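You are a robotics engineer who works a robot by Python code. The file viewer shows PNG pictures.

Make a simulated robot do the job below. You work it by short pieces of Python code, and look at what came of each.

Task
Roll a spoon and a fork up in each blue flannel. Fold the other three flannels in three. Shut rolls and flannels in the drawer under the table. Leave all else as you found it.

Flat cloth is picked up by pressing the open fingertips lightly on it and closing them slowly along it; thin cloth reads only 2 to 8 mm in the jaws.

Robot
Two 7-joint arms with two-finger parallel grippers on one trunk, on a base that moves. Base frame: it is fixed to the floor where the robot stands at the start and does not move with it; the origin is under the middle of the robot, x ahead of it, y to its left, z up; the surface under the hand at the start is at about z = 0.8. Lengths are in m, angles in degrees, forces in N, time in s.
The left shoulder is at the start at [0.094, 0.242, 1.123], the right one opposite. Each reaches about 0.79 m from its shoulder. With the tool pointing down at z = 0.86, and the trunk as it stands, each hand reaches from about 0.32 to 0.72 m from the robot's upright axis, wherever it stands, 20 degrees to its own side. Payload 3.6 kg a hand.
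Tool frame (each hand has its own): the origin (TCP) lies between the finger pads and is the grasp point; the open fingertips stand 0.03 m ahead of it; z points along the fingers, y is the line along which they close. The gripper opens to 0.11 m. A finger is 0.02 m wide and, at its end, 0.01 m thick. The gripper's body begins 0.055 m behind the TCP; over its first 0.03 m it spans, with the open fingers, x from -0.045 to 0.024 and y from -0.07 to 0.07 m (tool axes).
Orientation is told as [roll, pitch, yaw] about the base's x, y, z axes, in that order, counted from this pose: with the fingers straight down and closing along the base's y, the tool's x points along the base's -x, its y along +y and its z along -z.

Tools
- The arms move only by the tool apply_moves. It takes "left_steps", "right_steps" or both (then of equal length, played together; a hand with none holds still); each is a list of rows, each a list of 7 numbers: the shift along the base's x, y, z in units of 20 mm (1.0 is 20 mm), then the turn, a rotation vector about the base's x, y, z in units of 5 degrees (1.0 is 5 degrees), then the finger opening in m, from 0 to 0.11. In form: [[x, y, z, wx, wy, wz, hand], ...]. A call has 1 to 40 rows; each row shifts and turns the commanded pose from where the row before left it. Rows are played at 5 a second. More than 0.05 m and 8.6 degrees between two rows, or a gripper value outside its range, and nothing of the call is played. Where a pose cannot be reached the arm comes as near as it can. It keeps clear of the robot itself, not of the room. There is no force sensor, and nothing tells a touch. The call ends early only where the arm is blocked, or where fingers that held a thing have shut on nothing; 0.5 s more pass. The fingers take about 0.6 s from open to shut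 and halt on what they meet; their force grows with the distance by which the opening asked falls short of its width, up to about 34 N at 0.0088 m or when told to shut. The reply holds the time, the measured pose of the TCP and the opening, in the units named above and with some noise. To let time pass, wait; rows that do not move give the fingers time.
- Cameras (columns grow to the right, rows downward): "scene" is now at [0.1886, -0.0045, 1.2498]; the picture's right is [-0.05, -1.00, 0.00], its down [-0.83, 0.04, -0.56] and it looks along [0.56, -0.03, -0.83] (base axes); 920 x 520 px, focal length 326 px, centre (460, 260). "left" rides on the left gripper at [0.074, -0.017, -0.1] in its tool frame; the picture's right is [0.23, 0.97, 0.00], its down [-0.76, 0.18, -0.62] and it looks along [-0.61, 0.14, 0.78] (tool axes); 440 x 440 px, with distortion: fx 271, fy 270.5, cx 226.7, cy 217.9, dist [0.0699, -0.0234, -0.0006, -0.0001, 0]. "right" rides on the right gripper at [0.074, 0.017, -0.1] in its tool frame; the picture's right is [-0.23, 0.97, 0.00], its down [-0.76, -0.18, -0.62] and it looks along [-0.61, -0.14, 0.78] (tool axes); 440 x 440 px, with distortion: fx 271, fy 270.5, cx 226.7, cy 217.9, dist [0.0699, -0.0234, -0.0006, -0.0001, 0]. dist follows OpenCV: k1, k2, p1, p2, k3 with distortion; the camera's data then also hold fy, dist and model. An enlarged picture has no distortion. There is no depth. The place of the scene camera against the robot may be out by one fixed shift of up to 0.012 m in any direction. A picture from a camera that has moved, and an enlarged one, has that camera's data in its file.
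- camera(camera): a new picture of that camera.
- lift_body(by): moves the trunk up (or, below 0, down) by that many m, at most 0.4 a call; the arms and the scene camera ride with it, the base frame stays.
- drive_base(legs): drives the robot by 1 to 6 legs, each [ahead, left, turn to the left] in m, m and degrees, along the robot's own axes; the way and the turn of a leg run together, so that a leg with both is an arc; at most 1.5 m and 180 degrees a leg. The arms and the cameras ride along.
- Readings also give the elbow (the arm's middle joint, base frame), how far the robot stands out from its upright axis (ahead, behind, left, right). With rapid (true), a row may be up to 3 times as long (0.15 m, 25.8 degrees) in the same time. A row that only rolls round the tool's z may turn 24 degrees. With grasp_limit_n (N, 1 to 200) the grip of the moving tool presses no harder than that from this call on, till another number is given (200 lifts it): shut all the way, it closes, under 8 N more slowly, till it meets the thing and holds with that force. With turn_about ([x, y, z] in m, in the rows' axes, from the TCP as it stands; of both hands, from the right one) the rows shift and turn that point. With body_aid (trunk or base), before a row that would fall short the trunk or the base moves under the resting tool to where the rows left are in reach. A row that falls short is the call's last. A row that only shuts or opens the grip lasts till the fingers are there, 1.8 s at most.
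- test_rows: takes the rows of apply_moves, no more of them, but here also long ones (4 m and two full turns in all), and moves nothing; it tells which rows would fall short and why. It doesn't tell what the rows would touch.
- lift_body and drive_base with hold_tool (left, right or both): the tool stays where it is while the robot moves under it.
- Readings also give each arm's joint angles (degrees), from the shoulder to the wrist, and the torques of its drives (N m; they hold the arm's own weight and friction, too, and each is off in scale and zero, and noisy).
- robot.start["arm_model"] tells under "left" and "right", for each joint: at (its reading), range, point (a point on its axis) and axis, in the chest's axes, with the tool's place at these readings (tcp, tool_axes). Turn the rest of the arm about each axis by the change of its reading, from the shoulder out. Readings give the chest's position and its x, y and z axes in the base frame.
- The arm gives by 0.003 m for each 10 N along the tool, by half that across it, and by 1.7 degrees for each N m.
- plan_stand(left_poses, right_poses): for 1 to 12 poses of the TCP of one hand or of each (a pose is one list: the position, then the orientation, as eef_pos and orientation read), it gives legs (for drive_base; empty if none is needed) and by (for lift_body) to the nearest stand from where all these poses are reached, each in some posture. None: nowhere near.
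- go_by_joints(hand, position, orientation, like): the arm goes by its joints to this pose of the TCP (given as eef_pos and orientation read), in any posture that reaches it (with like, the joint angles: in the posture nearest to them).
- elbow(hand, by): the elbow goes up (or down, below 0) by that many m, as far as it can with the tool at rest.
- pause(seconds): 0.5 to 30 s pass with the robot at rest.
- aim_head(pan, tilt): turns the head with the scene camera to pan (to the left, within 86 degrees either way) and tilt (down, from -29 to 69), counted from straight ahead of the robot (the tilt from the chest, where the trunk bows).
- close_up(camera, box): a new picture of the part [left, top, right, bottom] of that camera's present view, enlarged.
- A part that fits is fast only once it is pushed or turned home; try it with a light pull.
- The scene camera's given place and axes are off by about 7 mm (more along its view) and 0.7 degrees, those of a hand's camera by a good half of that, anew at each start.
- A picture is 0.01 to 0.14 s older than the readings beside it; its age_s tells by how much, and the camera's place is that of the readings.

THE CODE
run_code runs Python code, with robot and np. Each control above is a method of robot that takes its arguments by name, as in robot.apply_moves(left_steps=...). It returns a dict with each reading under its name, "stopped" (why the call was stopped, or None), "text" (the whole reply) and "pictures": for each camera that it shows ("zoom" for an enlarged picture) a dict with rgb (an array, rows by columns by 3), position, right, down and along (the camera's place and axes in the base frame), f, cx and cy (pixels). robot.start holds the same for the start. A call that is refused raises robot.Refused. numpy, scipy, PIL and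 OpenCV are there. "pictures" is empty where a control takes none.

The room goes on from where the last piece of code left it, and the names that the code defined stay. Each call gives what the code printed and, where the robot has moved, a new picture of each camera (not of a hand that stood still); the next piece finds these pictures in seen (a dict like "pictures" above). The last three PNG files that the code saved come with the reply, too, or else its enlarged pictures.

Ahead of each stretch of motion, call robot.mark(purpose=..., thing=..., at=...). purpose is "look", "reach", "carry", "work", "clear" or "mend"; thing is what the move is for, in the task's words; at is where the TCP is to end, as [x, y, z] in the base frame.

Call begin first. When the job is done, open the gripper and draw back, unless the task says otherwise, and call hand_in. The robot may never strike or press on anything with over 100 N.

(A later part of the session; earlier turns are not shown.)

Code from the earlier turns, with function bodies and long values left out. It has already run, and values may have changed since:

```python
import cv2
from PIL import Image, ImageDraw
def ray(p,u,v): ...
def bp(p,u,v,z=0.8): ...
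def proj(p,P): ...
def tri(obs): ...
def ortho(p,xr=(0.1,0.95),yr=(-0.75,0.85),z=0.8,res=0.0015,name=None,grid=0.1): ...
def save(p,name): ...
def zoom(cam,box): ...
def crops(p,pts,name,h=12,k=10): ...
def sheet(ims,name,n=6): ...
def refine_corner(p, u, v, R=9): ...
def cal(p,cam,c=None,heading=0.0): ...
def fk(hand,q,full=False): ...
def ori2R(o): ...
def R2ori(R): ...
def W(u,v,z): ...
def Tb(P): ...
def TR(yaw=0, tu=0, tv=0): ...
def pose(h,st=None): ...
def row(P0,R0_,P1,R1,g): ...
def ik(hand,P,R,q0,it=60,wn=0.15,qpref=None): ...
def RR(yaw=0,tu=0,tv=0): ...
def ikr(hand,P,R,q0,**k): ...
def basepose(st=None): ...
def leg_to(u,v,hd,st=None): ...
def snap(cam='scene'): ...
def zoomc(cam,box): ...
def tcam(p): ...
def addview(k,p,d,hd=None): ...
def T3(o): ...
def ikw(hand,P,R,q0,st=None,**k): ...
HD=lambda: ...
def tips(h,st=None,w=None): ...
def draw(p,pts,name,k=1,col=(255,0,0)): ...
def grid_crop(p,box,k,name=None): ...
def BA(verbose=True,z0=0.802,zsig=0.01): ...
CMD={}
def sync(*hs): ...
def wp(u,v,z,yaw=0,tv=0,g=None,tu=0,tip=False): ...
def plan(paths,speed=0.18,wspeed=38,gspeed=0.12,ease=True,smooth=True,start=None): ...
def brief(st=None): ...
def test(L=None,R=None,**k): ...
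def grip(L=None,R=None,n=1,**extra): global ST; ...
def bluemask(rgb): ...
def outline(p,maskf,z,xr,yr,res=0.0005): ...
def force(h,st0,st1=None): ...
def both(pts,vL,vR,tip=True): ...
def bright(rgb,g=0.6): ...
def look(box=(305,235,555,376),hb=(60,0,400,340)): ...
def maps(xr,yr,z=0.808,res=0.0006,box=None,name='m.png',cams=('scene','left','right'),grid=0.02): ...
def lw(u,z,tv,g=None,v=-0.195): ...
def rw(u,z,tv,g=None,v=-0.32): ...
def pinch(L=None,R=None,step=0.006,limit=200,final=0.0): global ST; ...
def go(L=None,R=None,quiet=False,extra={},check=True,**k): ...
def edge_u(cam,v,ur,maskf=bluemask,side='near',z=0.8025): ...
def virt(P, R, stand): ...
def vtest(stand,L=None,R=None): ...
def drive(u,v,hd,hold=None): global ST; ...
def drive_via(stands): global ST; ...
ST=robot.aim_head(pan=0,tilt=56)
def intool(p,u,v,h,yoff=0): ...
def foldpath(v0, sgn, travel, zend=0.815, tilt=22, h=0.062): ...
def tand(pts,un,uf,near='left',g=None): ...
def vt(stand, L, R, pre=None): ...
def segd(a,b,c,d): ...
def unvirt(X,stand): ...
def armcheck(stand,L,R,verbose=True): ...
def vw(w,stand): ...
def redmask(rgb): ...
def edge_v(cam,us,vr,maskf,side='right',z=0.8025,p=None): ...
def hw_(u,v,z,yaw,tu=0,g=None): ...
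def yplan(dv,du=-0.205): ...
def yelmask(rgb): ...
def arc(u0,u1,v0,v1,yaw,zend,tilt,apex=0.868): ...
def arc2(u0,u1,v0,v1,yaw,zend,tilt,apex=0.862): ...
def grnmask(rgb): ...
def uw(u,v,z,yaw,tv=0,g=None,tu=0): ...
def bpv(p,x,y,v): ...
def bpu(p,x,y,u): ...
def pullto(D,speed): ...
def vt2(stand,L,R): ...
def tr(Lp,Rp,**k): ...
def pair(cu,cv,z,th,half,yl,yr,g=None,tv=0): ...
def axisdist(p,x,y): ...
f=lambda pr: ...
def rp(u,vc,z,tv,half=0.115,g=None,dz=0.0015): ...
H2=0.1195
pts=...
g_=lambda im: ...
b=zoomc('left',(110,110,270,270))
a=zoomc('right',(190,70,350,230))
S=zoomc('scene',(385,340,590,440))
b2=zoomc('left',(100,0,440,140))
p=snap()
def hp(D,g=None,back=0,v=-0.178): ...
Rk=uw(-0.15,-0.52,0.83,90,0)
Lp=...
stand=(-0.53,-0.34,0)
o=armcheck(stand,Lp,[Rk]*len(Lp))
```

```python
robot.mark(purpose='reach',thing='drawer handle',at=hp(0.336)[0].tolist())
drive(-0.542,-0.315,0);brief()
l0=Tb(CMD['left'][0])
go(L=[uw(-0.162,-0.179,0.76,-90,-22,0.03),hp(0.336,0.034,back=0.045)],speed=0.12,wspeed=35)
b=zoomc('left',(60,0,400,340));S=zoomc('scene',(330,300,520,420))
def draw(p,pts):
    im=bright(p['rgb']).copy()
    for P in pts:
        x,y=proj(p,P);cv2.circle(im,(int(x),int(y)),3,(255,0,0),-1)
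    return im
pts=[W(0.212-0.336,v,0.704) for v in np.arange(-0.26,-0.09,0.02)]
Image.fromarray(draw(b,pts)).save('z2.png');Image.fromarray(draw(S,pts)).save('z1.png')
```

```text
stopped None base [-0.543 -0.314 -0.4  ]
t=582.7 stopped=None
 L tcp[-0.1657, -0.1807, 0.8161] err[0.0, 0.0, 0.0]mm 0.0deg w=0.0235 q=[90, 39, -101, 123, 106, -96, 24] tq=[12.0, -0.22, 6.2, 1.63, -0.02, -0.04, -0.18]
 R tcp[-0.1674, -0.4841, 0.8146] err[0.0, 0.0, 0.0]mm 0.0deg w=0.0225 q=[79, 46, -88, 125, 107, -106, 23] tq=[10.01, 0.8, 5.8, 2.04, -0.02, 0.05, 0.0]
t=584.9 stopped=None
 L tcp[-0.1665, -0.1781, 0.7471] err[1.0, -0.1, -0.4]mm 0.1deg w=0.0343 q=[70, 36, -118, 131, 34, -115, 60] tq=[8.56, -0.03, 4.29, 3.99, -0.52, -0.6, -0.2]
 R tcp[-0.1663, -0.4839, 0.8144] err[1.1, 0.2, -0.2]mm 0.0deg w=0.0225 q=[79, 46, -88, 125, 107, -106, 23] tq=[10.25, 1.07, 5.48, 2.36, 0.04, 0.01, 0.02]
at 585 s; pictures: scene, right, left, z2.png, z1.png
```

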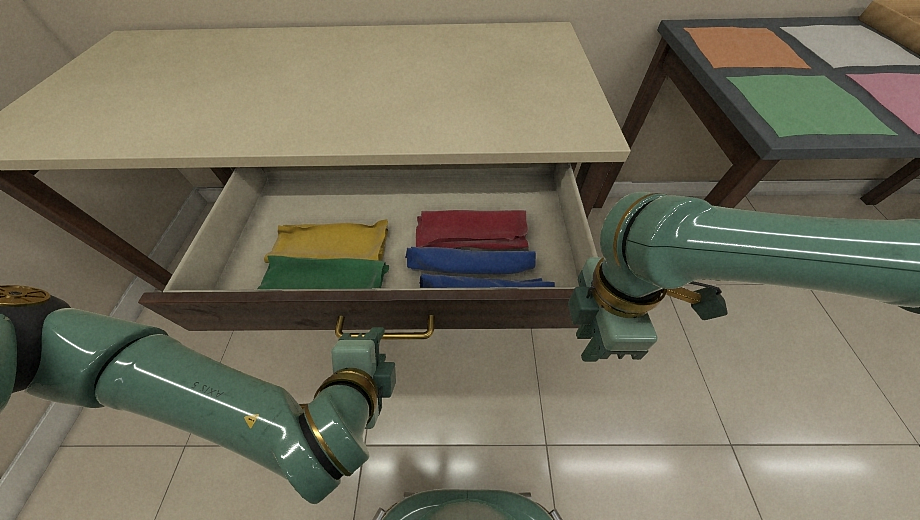

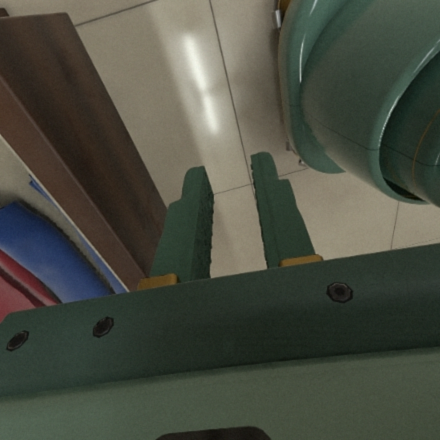

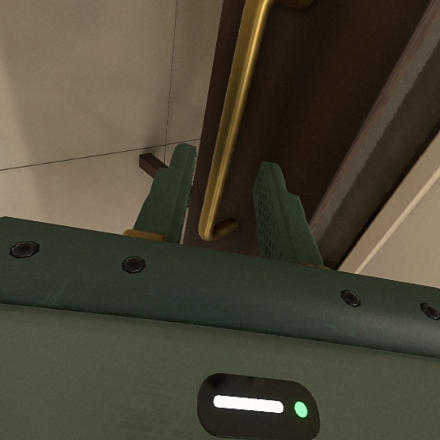

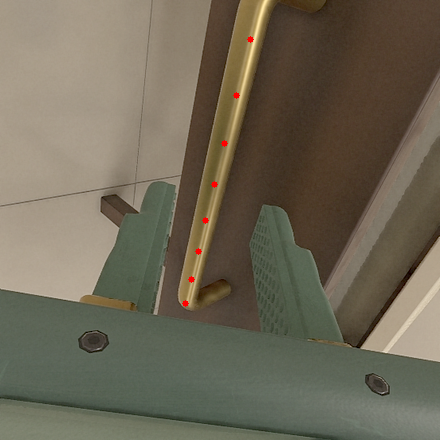

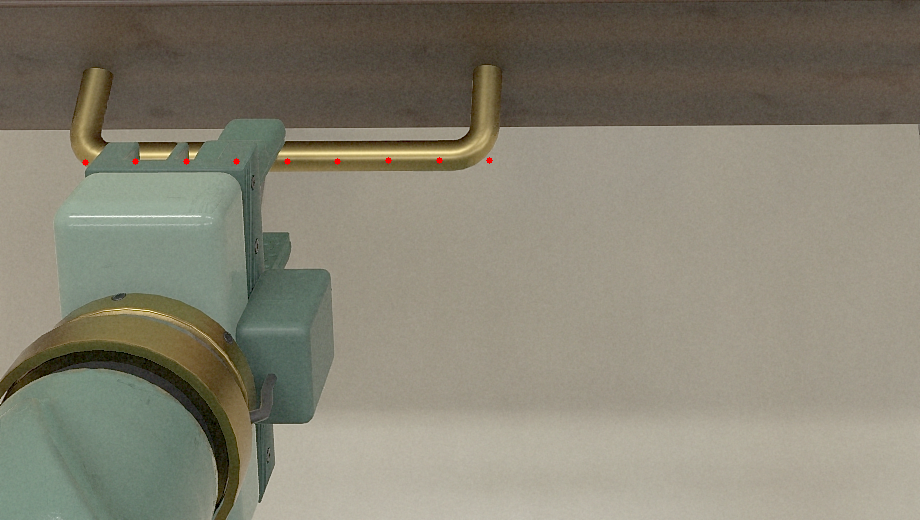

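```python
go(L=[hp(0.336,0.032)],speed=0.07,quiet=True)
grip(L=0,grasp_limit_n=25);st0=ST
assert 0.008<ST['left_grip_width']<0.016
robot.mark(purpose='work',thing='drawer',at=hp(0.0)[0].tolist())
go(L=[hp(0.32),hp(0.29),hp(0.05),hp(0.012)],speed=[0.04,0.07,0.10,0.05]);st1=ST
print(force('left',st0))
S=zoomc('scene',(250,120,620,260));Image.fromarray(bright(S['rgb'])).save('z1.png')
```

```text
t=587.2 stopped=None
 L tcp[-0.1346, -0.178, 0.7151] err[1.1, 0.0, -0.6]mm 0.4deg w=0.0117 q=[72, 34, -121, 122, 29, -103, 58] tq=[8.42, 0.45, 3.91, 4.08, -0.31, -0.33, -0.16]
 R tcp[-0.1663, -0.4839, 0.8143] err[1.1, 0.2, -0.3]mm 0.0deg w=0.0225 q=[79, 46, -88, 125, 107, -106, 23] tq=[10.0, 1.03, 5.93, 2.16, 0.1, 0.02, -0.01]
t=591.8 stopped=None
 L tcp[0.1881, -0.1804, 0.7156] err[-0.2, -2.4, -0.1]mm 0.7deg w=0.0117 q=[84, 7, -120, 42, 51, -33, 2] tq=[19.09, 2.48, 3.18, -4.58, -0.87, -1.07, -0.4]
 R tcp[-0.1664, -0.4842, 0.8145] err[1.0, -0.1, -0.1]mm 0.0deg w=0.0225 q=[79, 46, -88, 125, 107, -106, 22] tq=[9.87, 1.14, 5.8, 2.08, 0.0, 0.1, -0.06]
[-20.5  -4.3   0.7]
at 592 s; pictures: scene, left, z1.png
```

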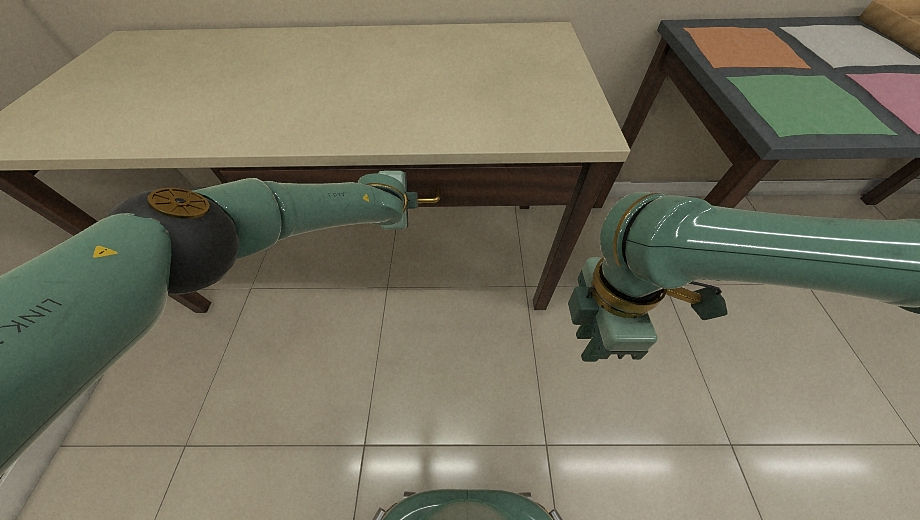

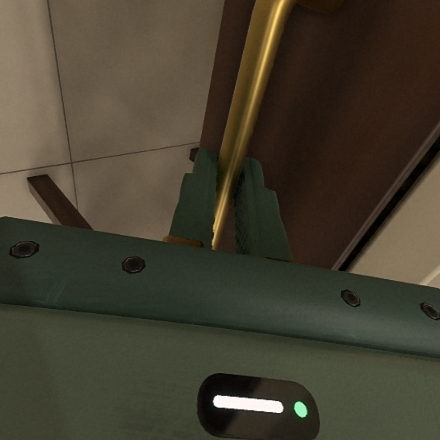

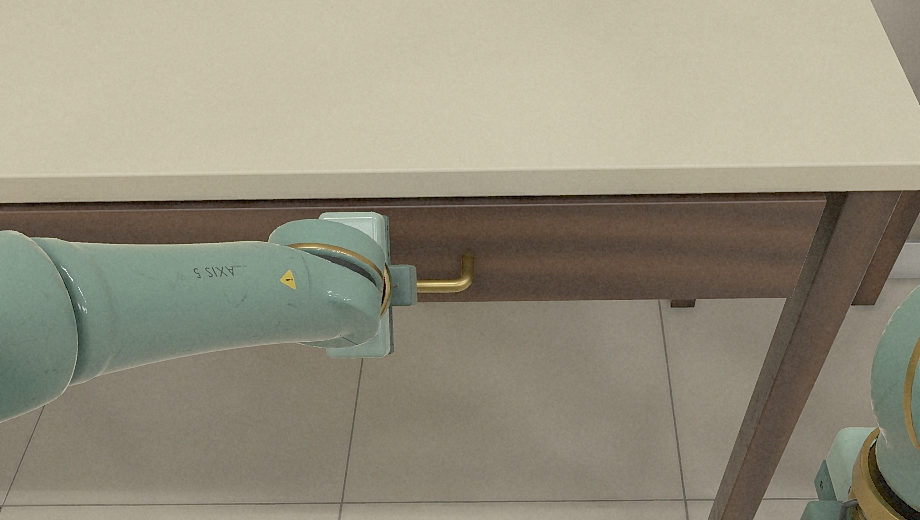

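```python
go(L=[hp(-0.002,v=-0.18)],speed=0.02);print(force('left',st1));st2=ST
S=zoomc('scene',(400,140,620,230));Image.fromarray(bright(S['rgb'])).save('z1.png')
```

```text
t=593.0 stopped=None
 L tcp[0.2028, -0.1805, 0.7157] err[0.5, -0.5, -0.0]mm 0.7deg w=0.0117 q=[81, 3, -119, 31, 59, -29, -10] tq=[19.1, -0.05, 2.62, -3.06, -0.76, -0.53, -0.3]
 R tcp[-0.1664, -0.4839, 0.8144] err[1.0, 0.2, -0.2]mm 0.0deg w=0.0225 q=[79, 46, -88, 125, 107, -106, 22] tq=[10.56, 1.15, 5.83, 2.43, 0.08, 0.01, 0.0]
[-0.5  3.3  1.2]
at 593 s; pictures: scene, left, z1.png
```

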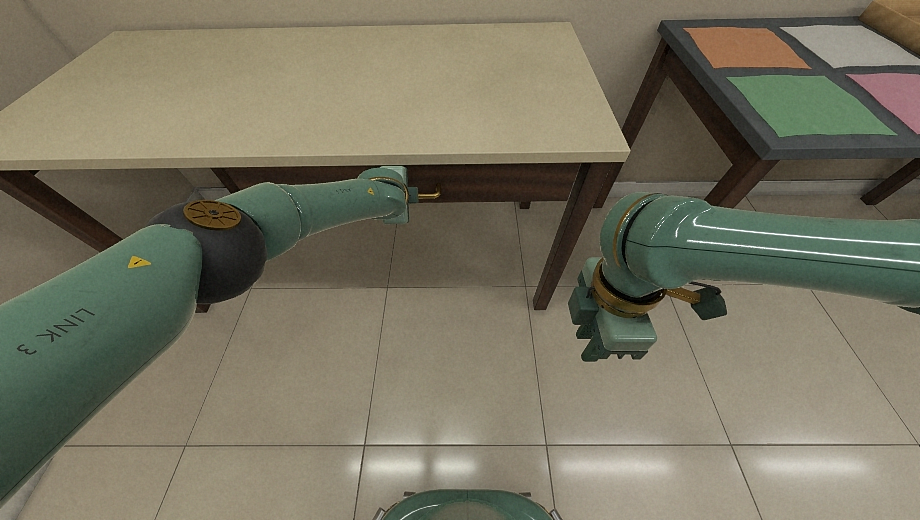

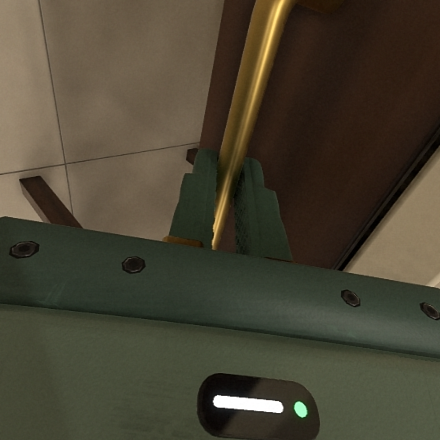

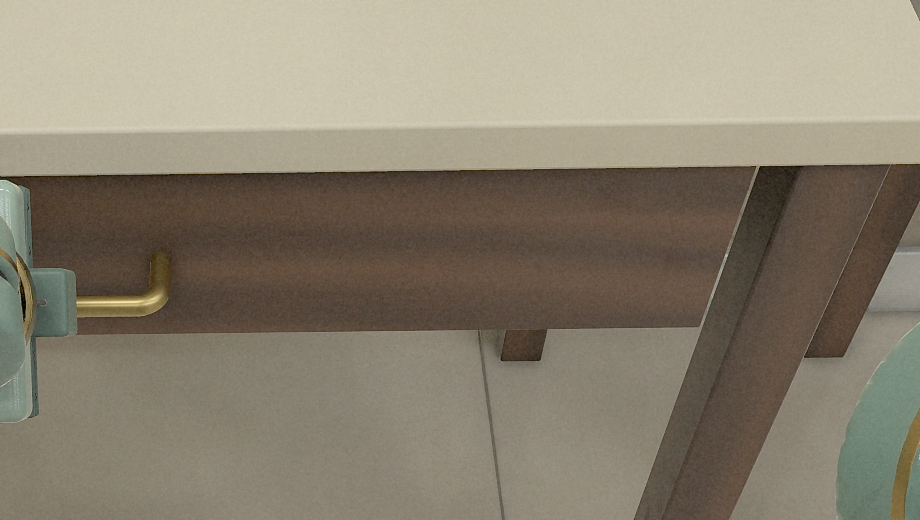

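```python
go(L=[hp(-0.007,v=-0.18)],speed=0.015);print(force('left',st2));st3=ST
S=zoomc('scene',(400,140,620,230));Image.fromarray(bright(S['rgb'])).save('z1.png')
```

```text
t=593.9 stopped=None
 L tcp[0.2033, -0.1805, 0.7157] err[-4.0, -0.5, -0.0]mm 0.7deg w=0.012 q=[80, 1, -118, 26, 65, -29, -17] tq=[23.96, -0.65, 3.13, -5.11, -1.55, 0.78, -0.34]
 R tcp[-0.1682, -0.4839, 0.8149] err[-0.9, 0.3, 0.3]mm 0.1deg w=0.0225 q=[79, 46, -88, 125, 107, -106, 22] tq=[10.49, 1.05, 6.03, 2.37, 0.04, 0.02, 0.04]
[-25.8   4.5   8.8]
at 594 s; pictures: scene, z1.png
```

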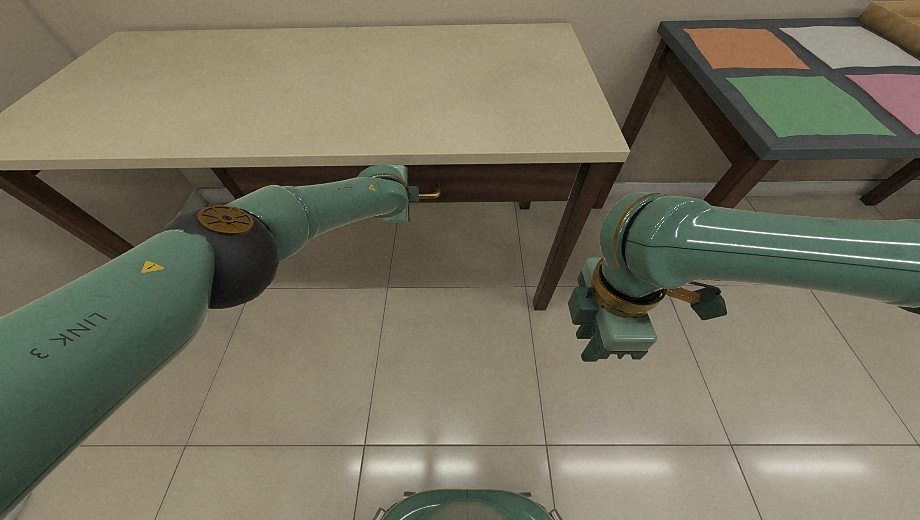

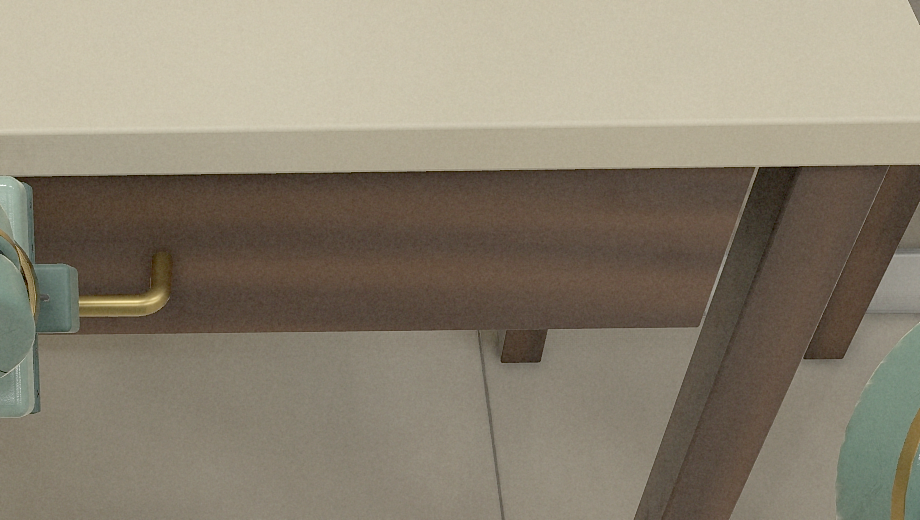

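```python
robot.mark(purpose='clear',thing='drawer handle',at=uw(0.0,-0.165,0.80,-90,-30)[0].tolist())
go(L=[hp(-0.0025,0.03,v=-0.18)],gspeed=0.06,extra={'grasp_limit_n':200},quiet=True)
Rn=CMD['right']
go(L=[hp(-0.0025,0.03,back=0.04,v=-0.18),uw(0.12,-0.175,0.765,-90,-42,0.06),uw(0.0,-0.165,0.80,-90,-32,0.09)],R=[(Rn[0],Rn[1],0.035),(Rn[0],Rn[1],0.06),(Rn[0],Rn[1],0.09)],speed=[0.08,0.15,0.18])
S=zoomc('scene',(180,120,660,260));Image.fromarray(bright(S['rgb'])).save('z1.png')
p=snap();Z=zoomc('scene',(400,140,620,230));Image.fromarray(bright(Z['rgb'])).save('z2.png')
print('bar',np.round(Tb(bp(Z,110,306,0.704)),4),'panel bottom',np.round(Tb(bp(Z,300,332,0.641)),4))
```

```text
t=597.7 stopped=None
 L tcp[-0.015, -0.1649, 0.8245] err[0.9, 0.1, -0.9]mm 0.4deg w=0.0899 q=[105, 35, -120, 116, 64, -75, 31] tq=[14.02, -1.01, 6.4, 0.34, -0.41, -0.25, -0.19]
 R tcp[-0.1665, -0.4847, 0.8139] err[0.8, -0.5, -0.7]mm 0.1deg w=0.0897 q=[79, 46, -88, 125, 107, -106, 22] tq=[10.81, 0.69, 5.56, 2.51, 0.04, 0.0, 0.07]
bar [ 0.214 -0.23   0.704] panel bottom [ 0.255 -0.336  0.641]
at 598 s; pictures: scene, right, left, z1.png, z2.png
```

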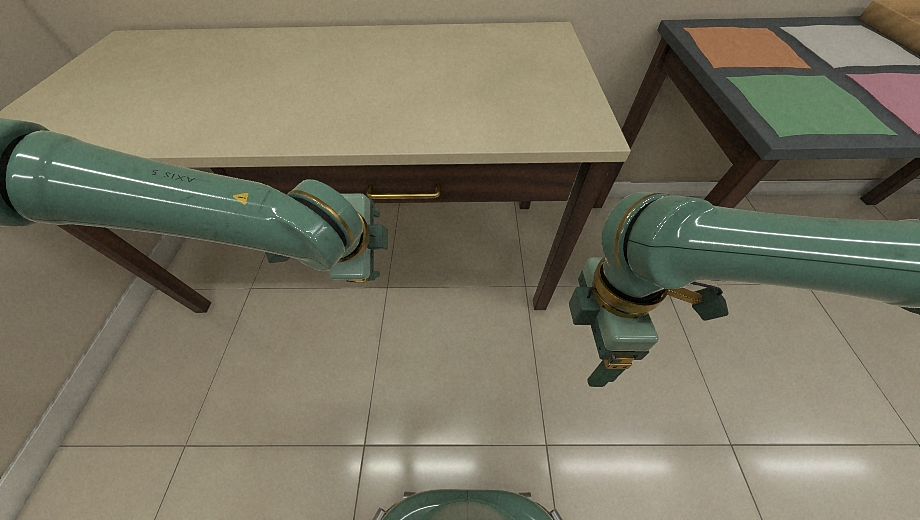

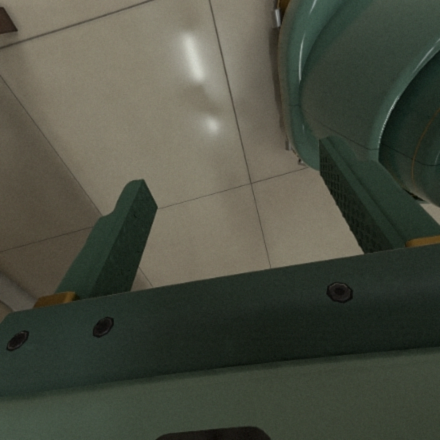

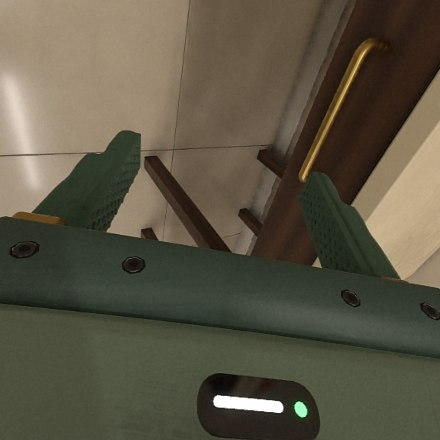

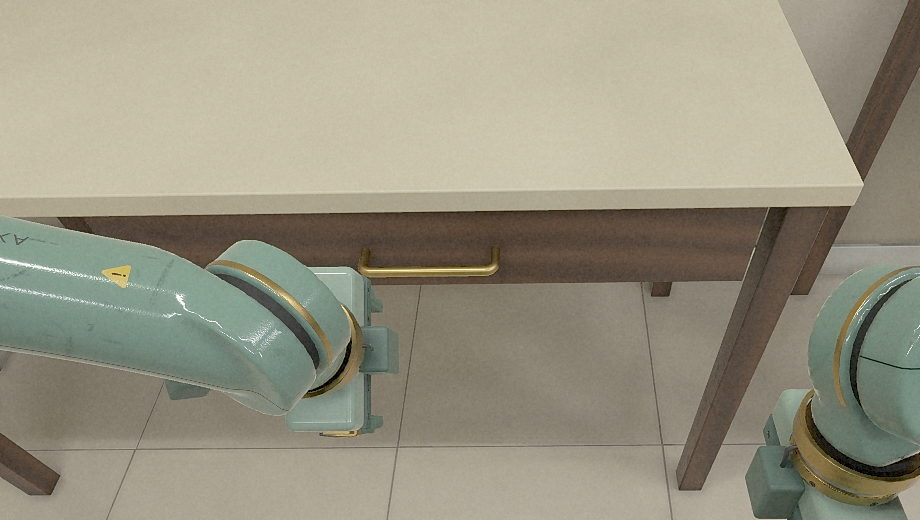

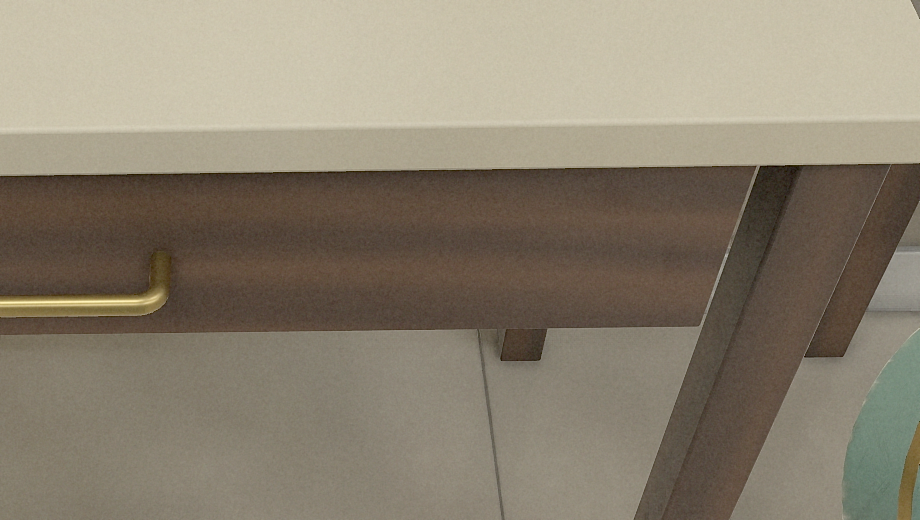

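Request:
hand_in()

```text
Handed in.
```

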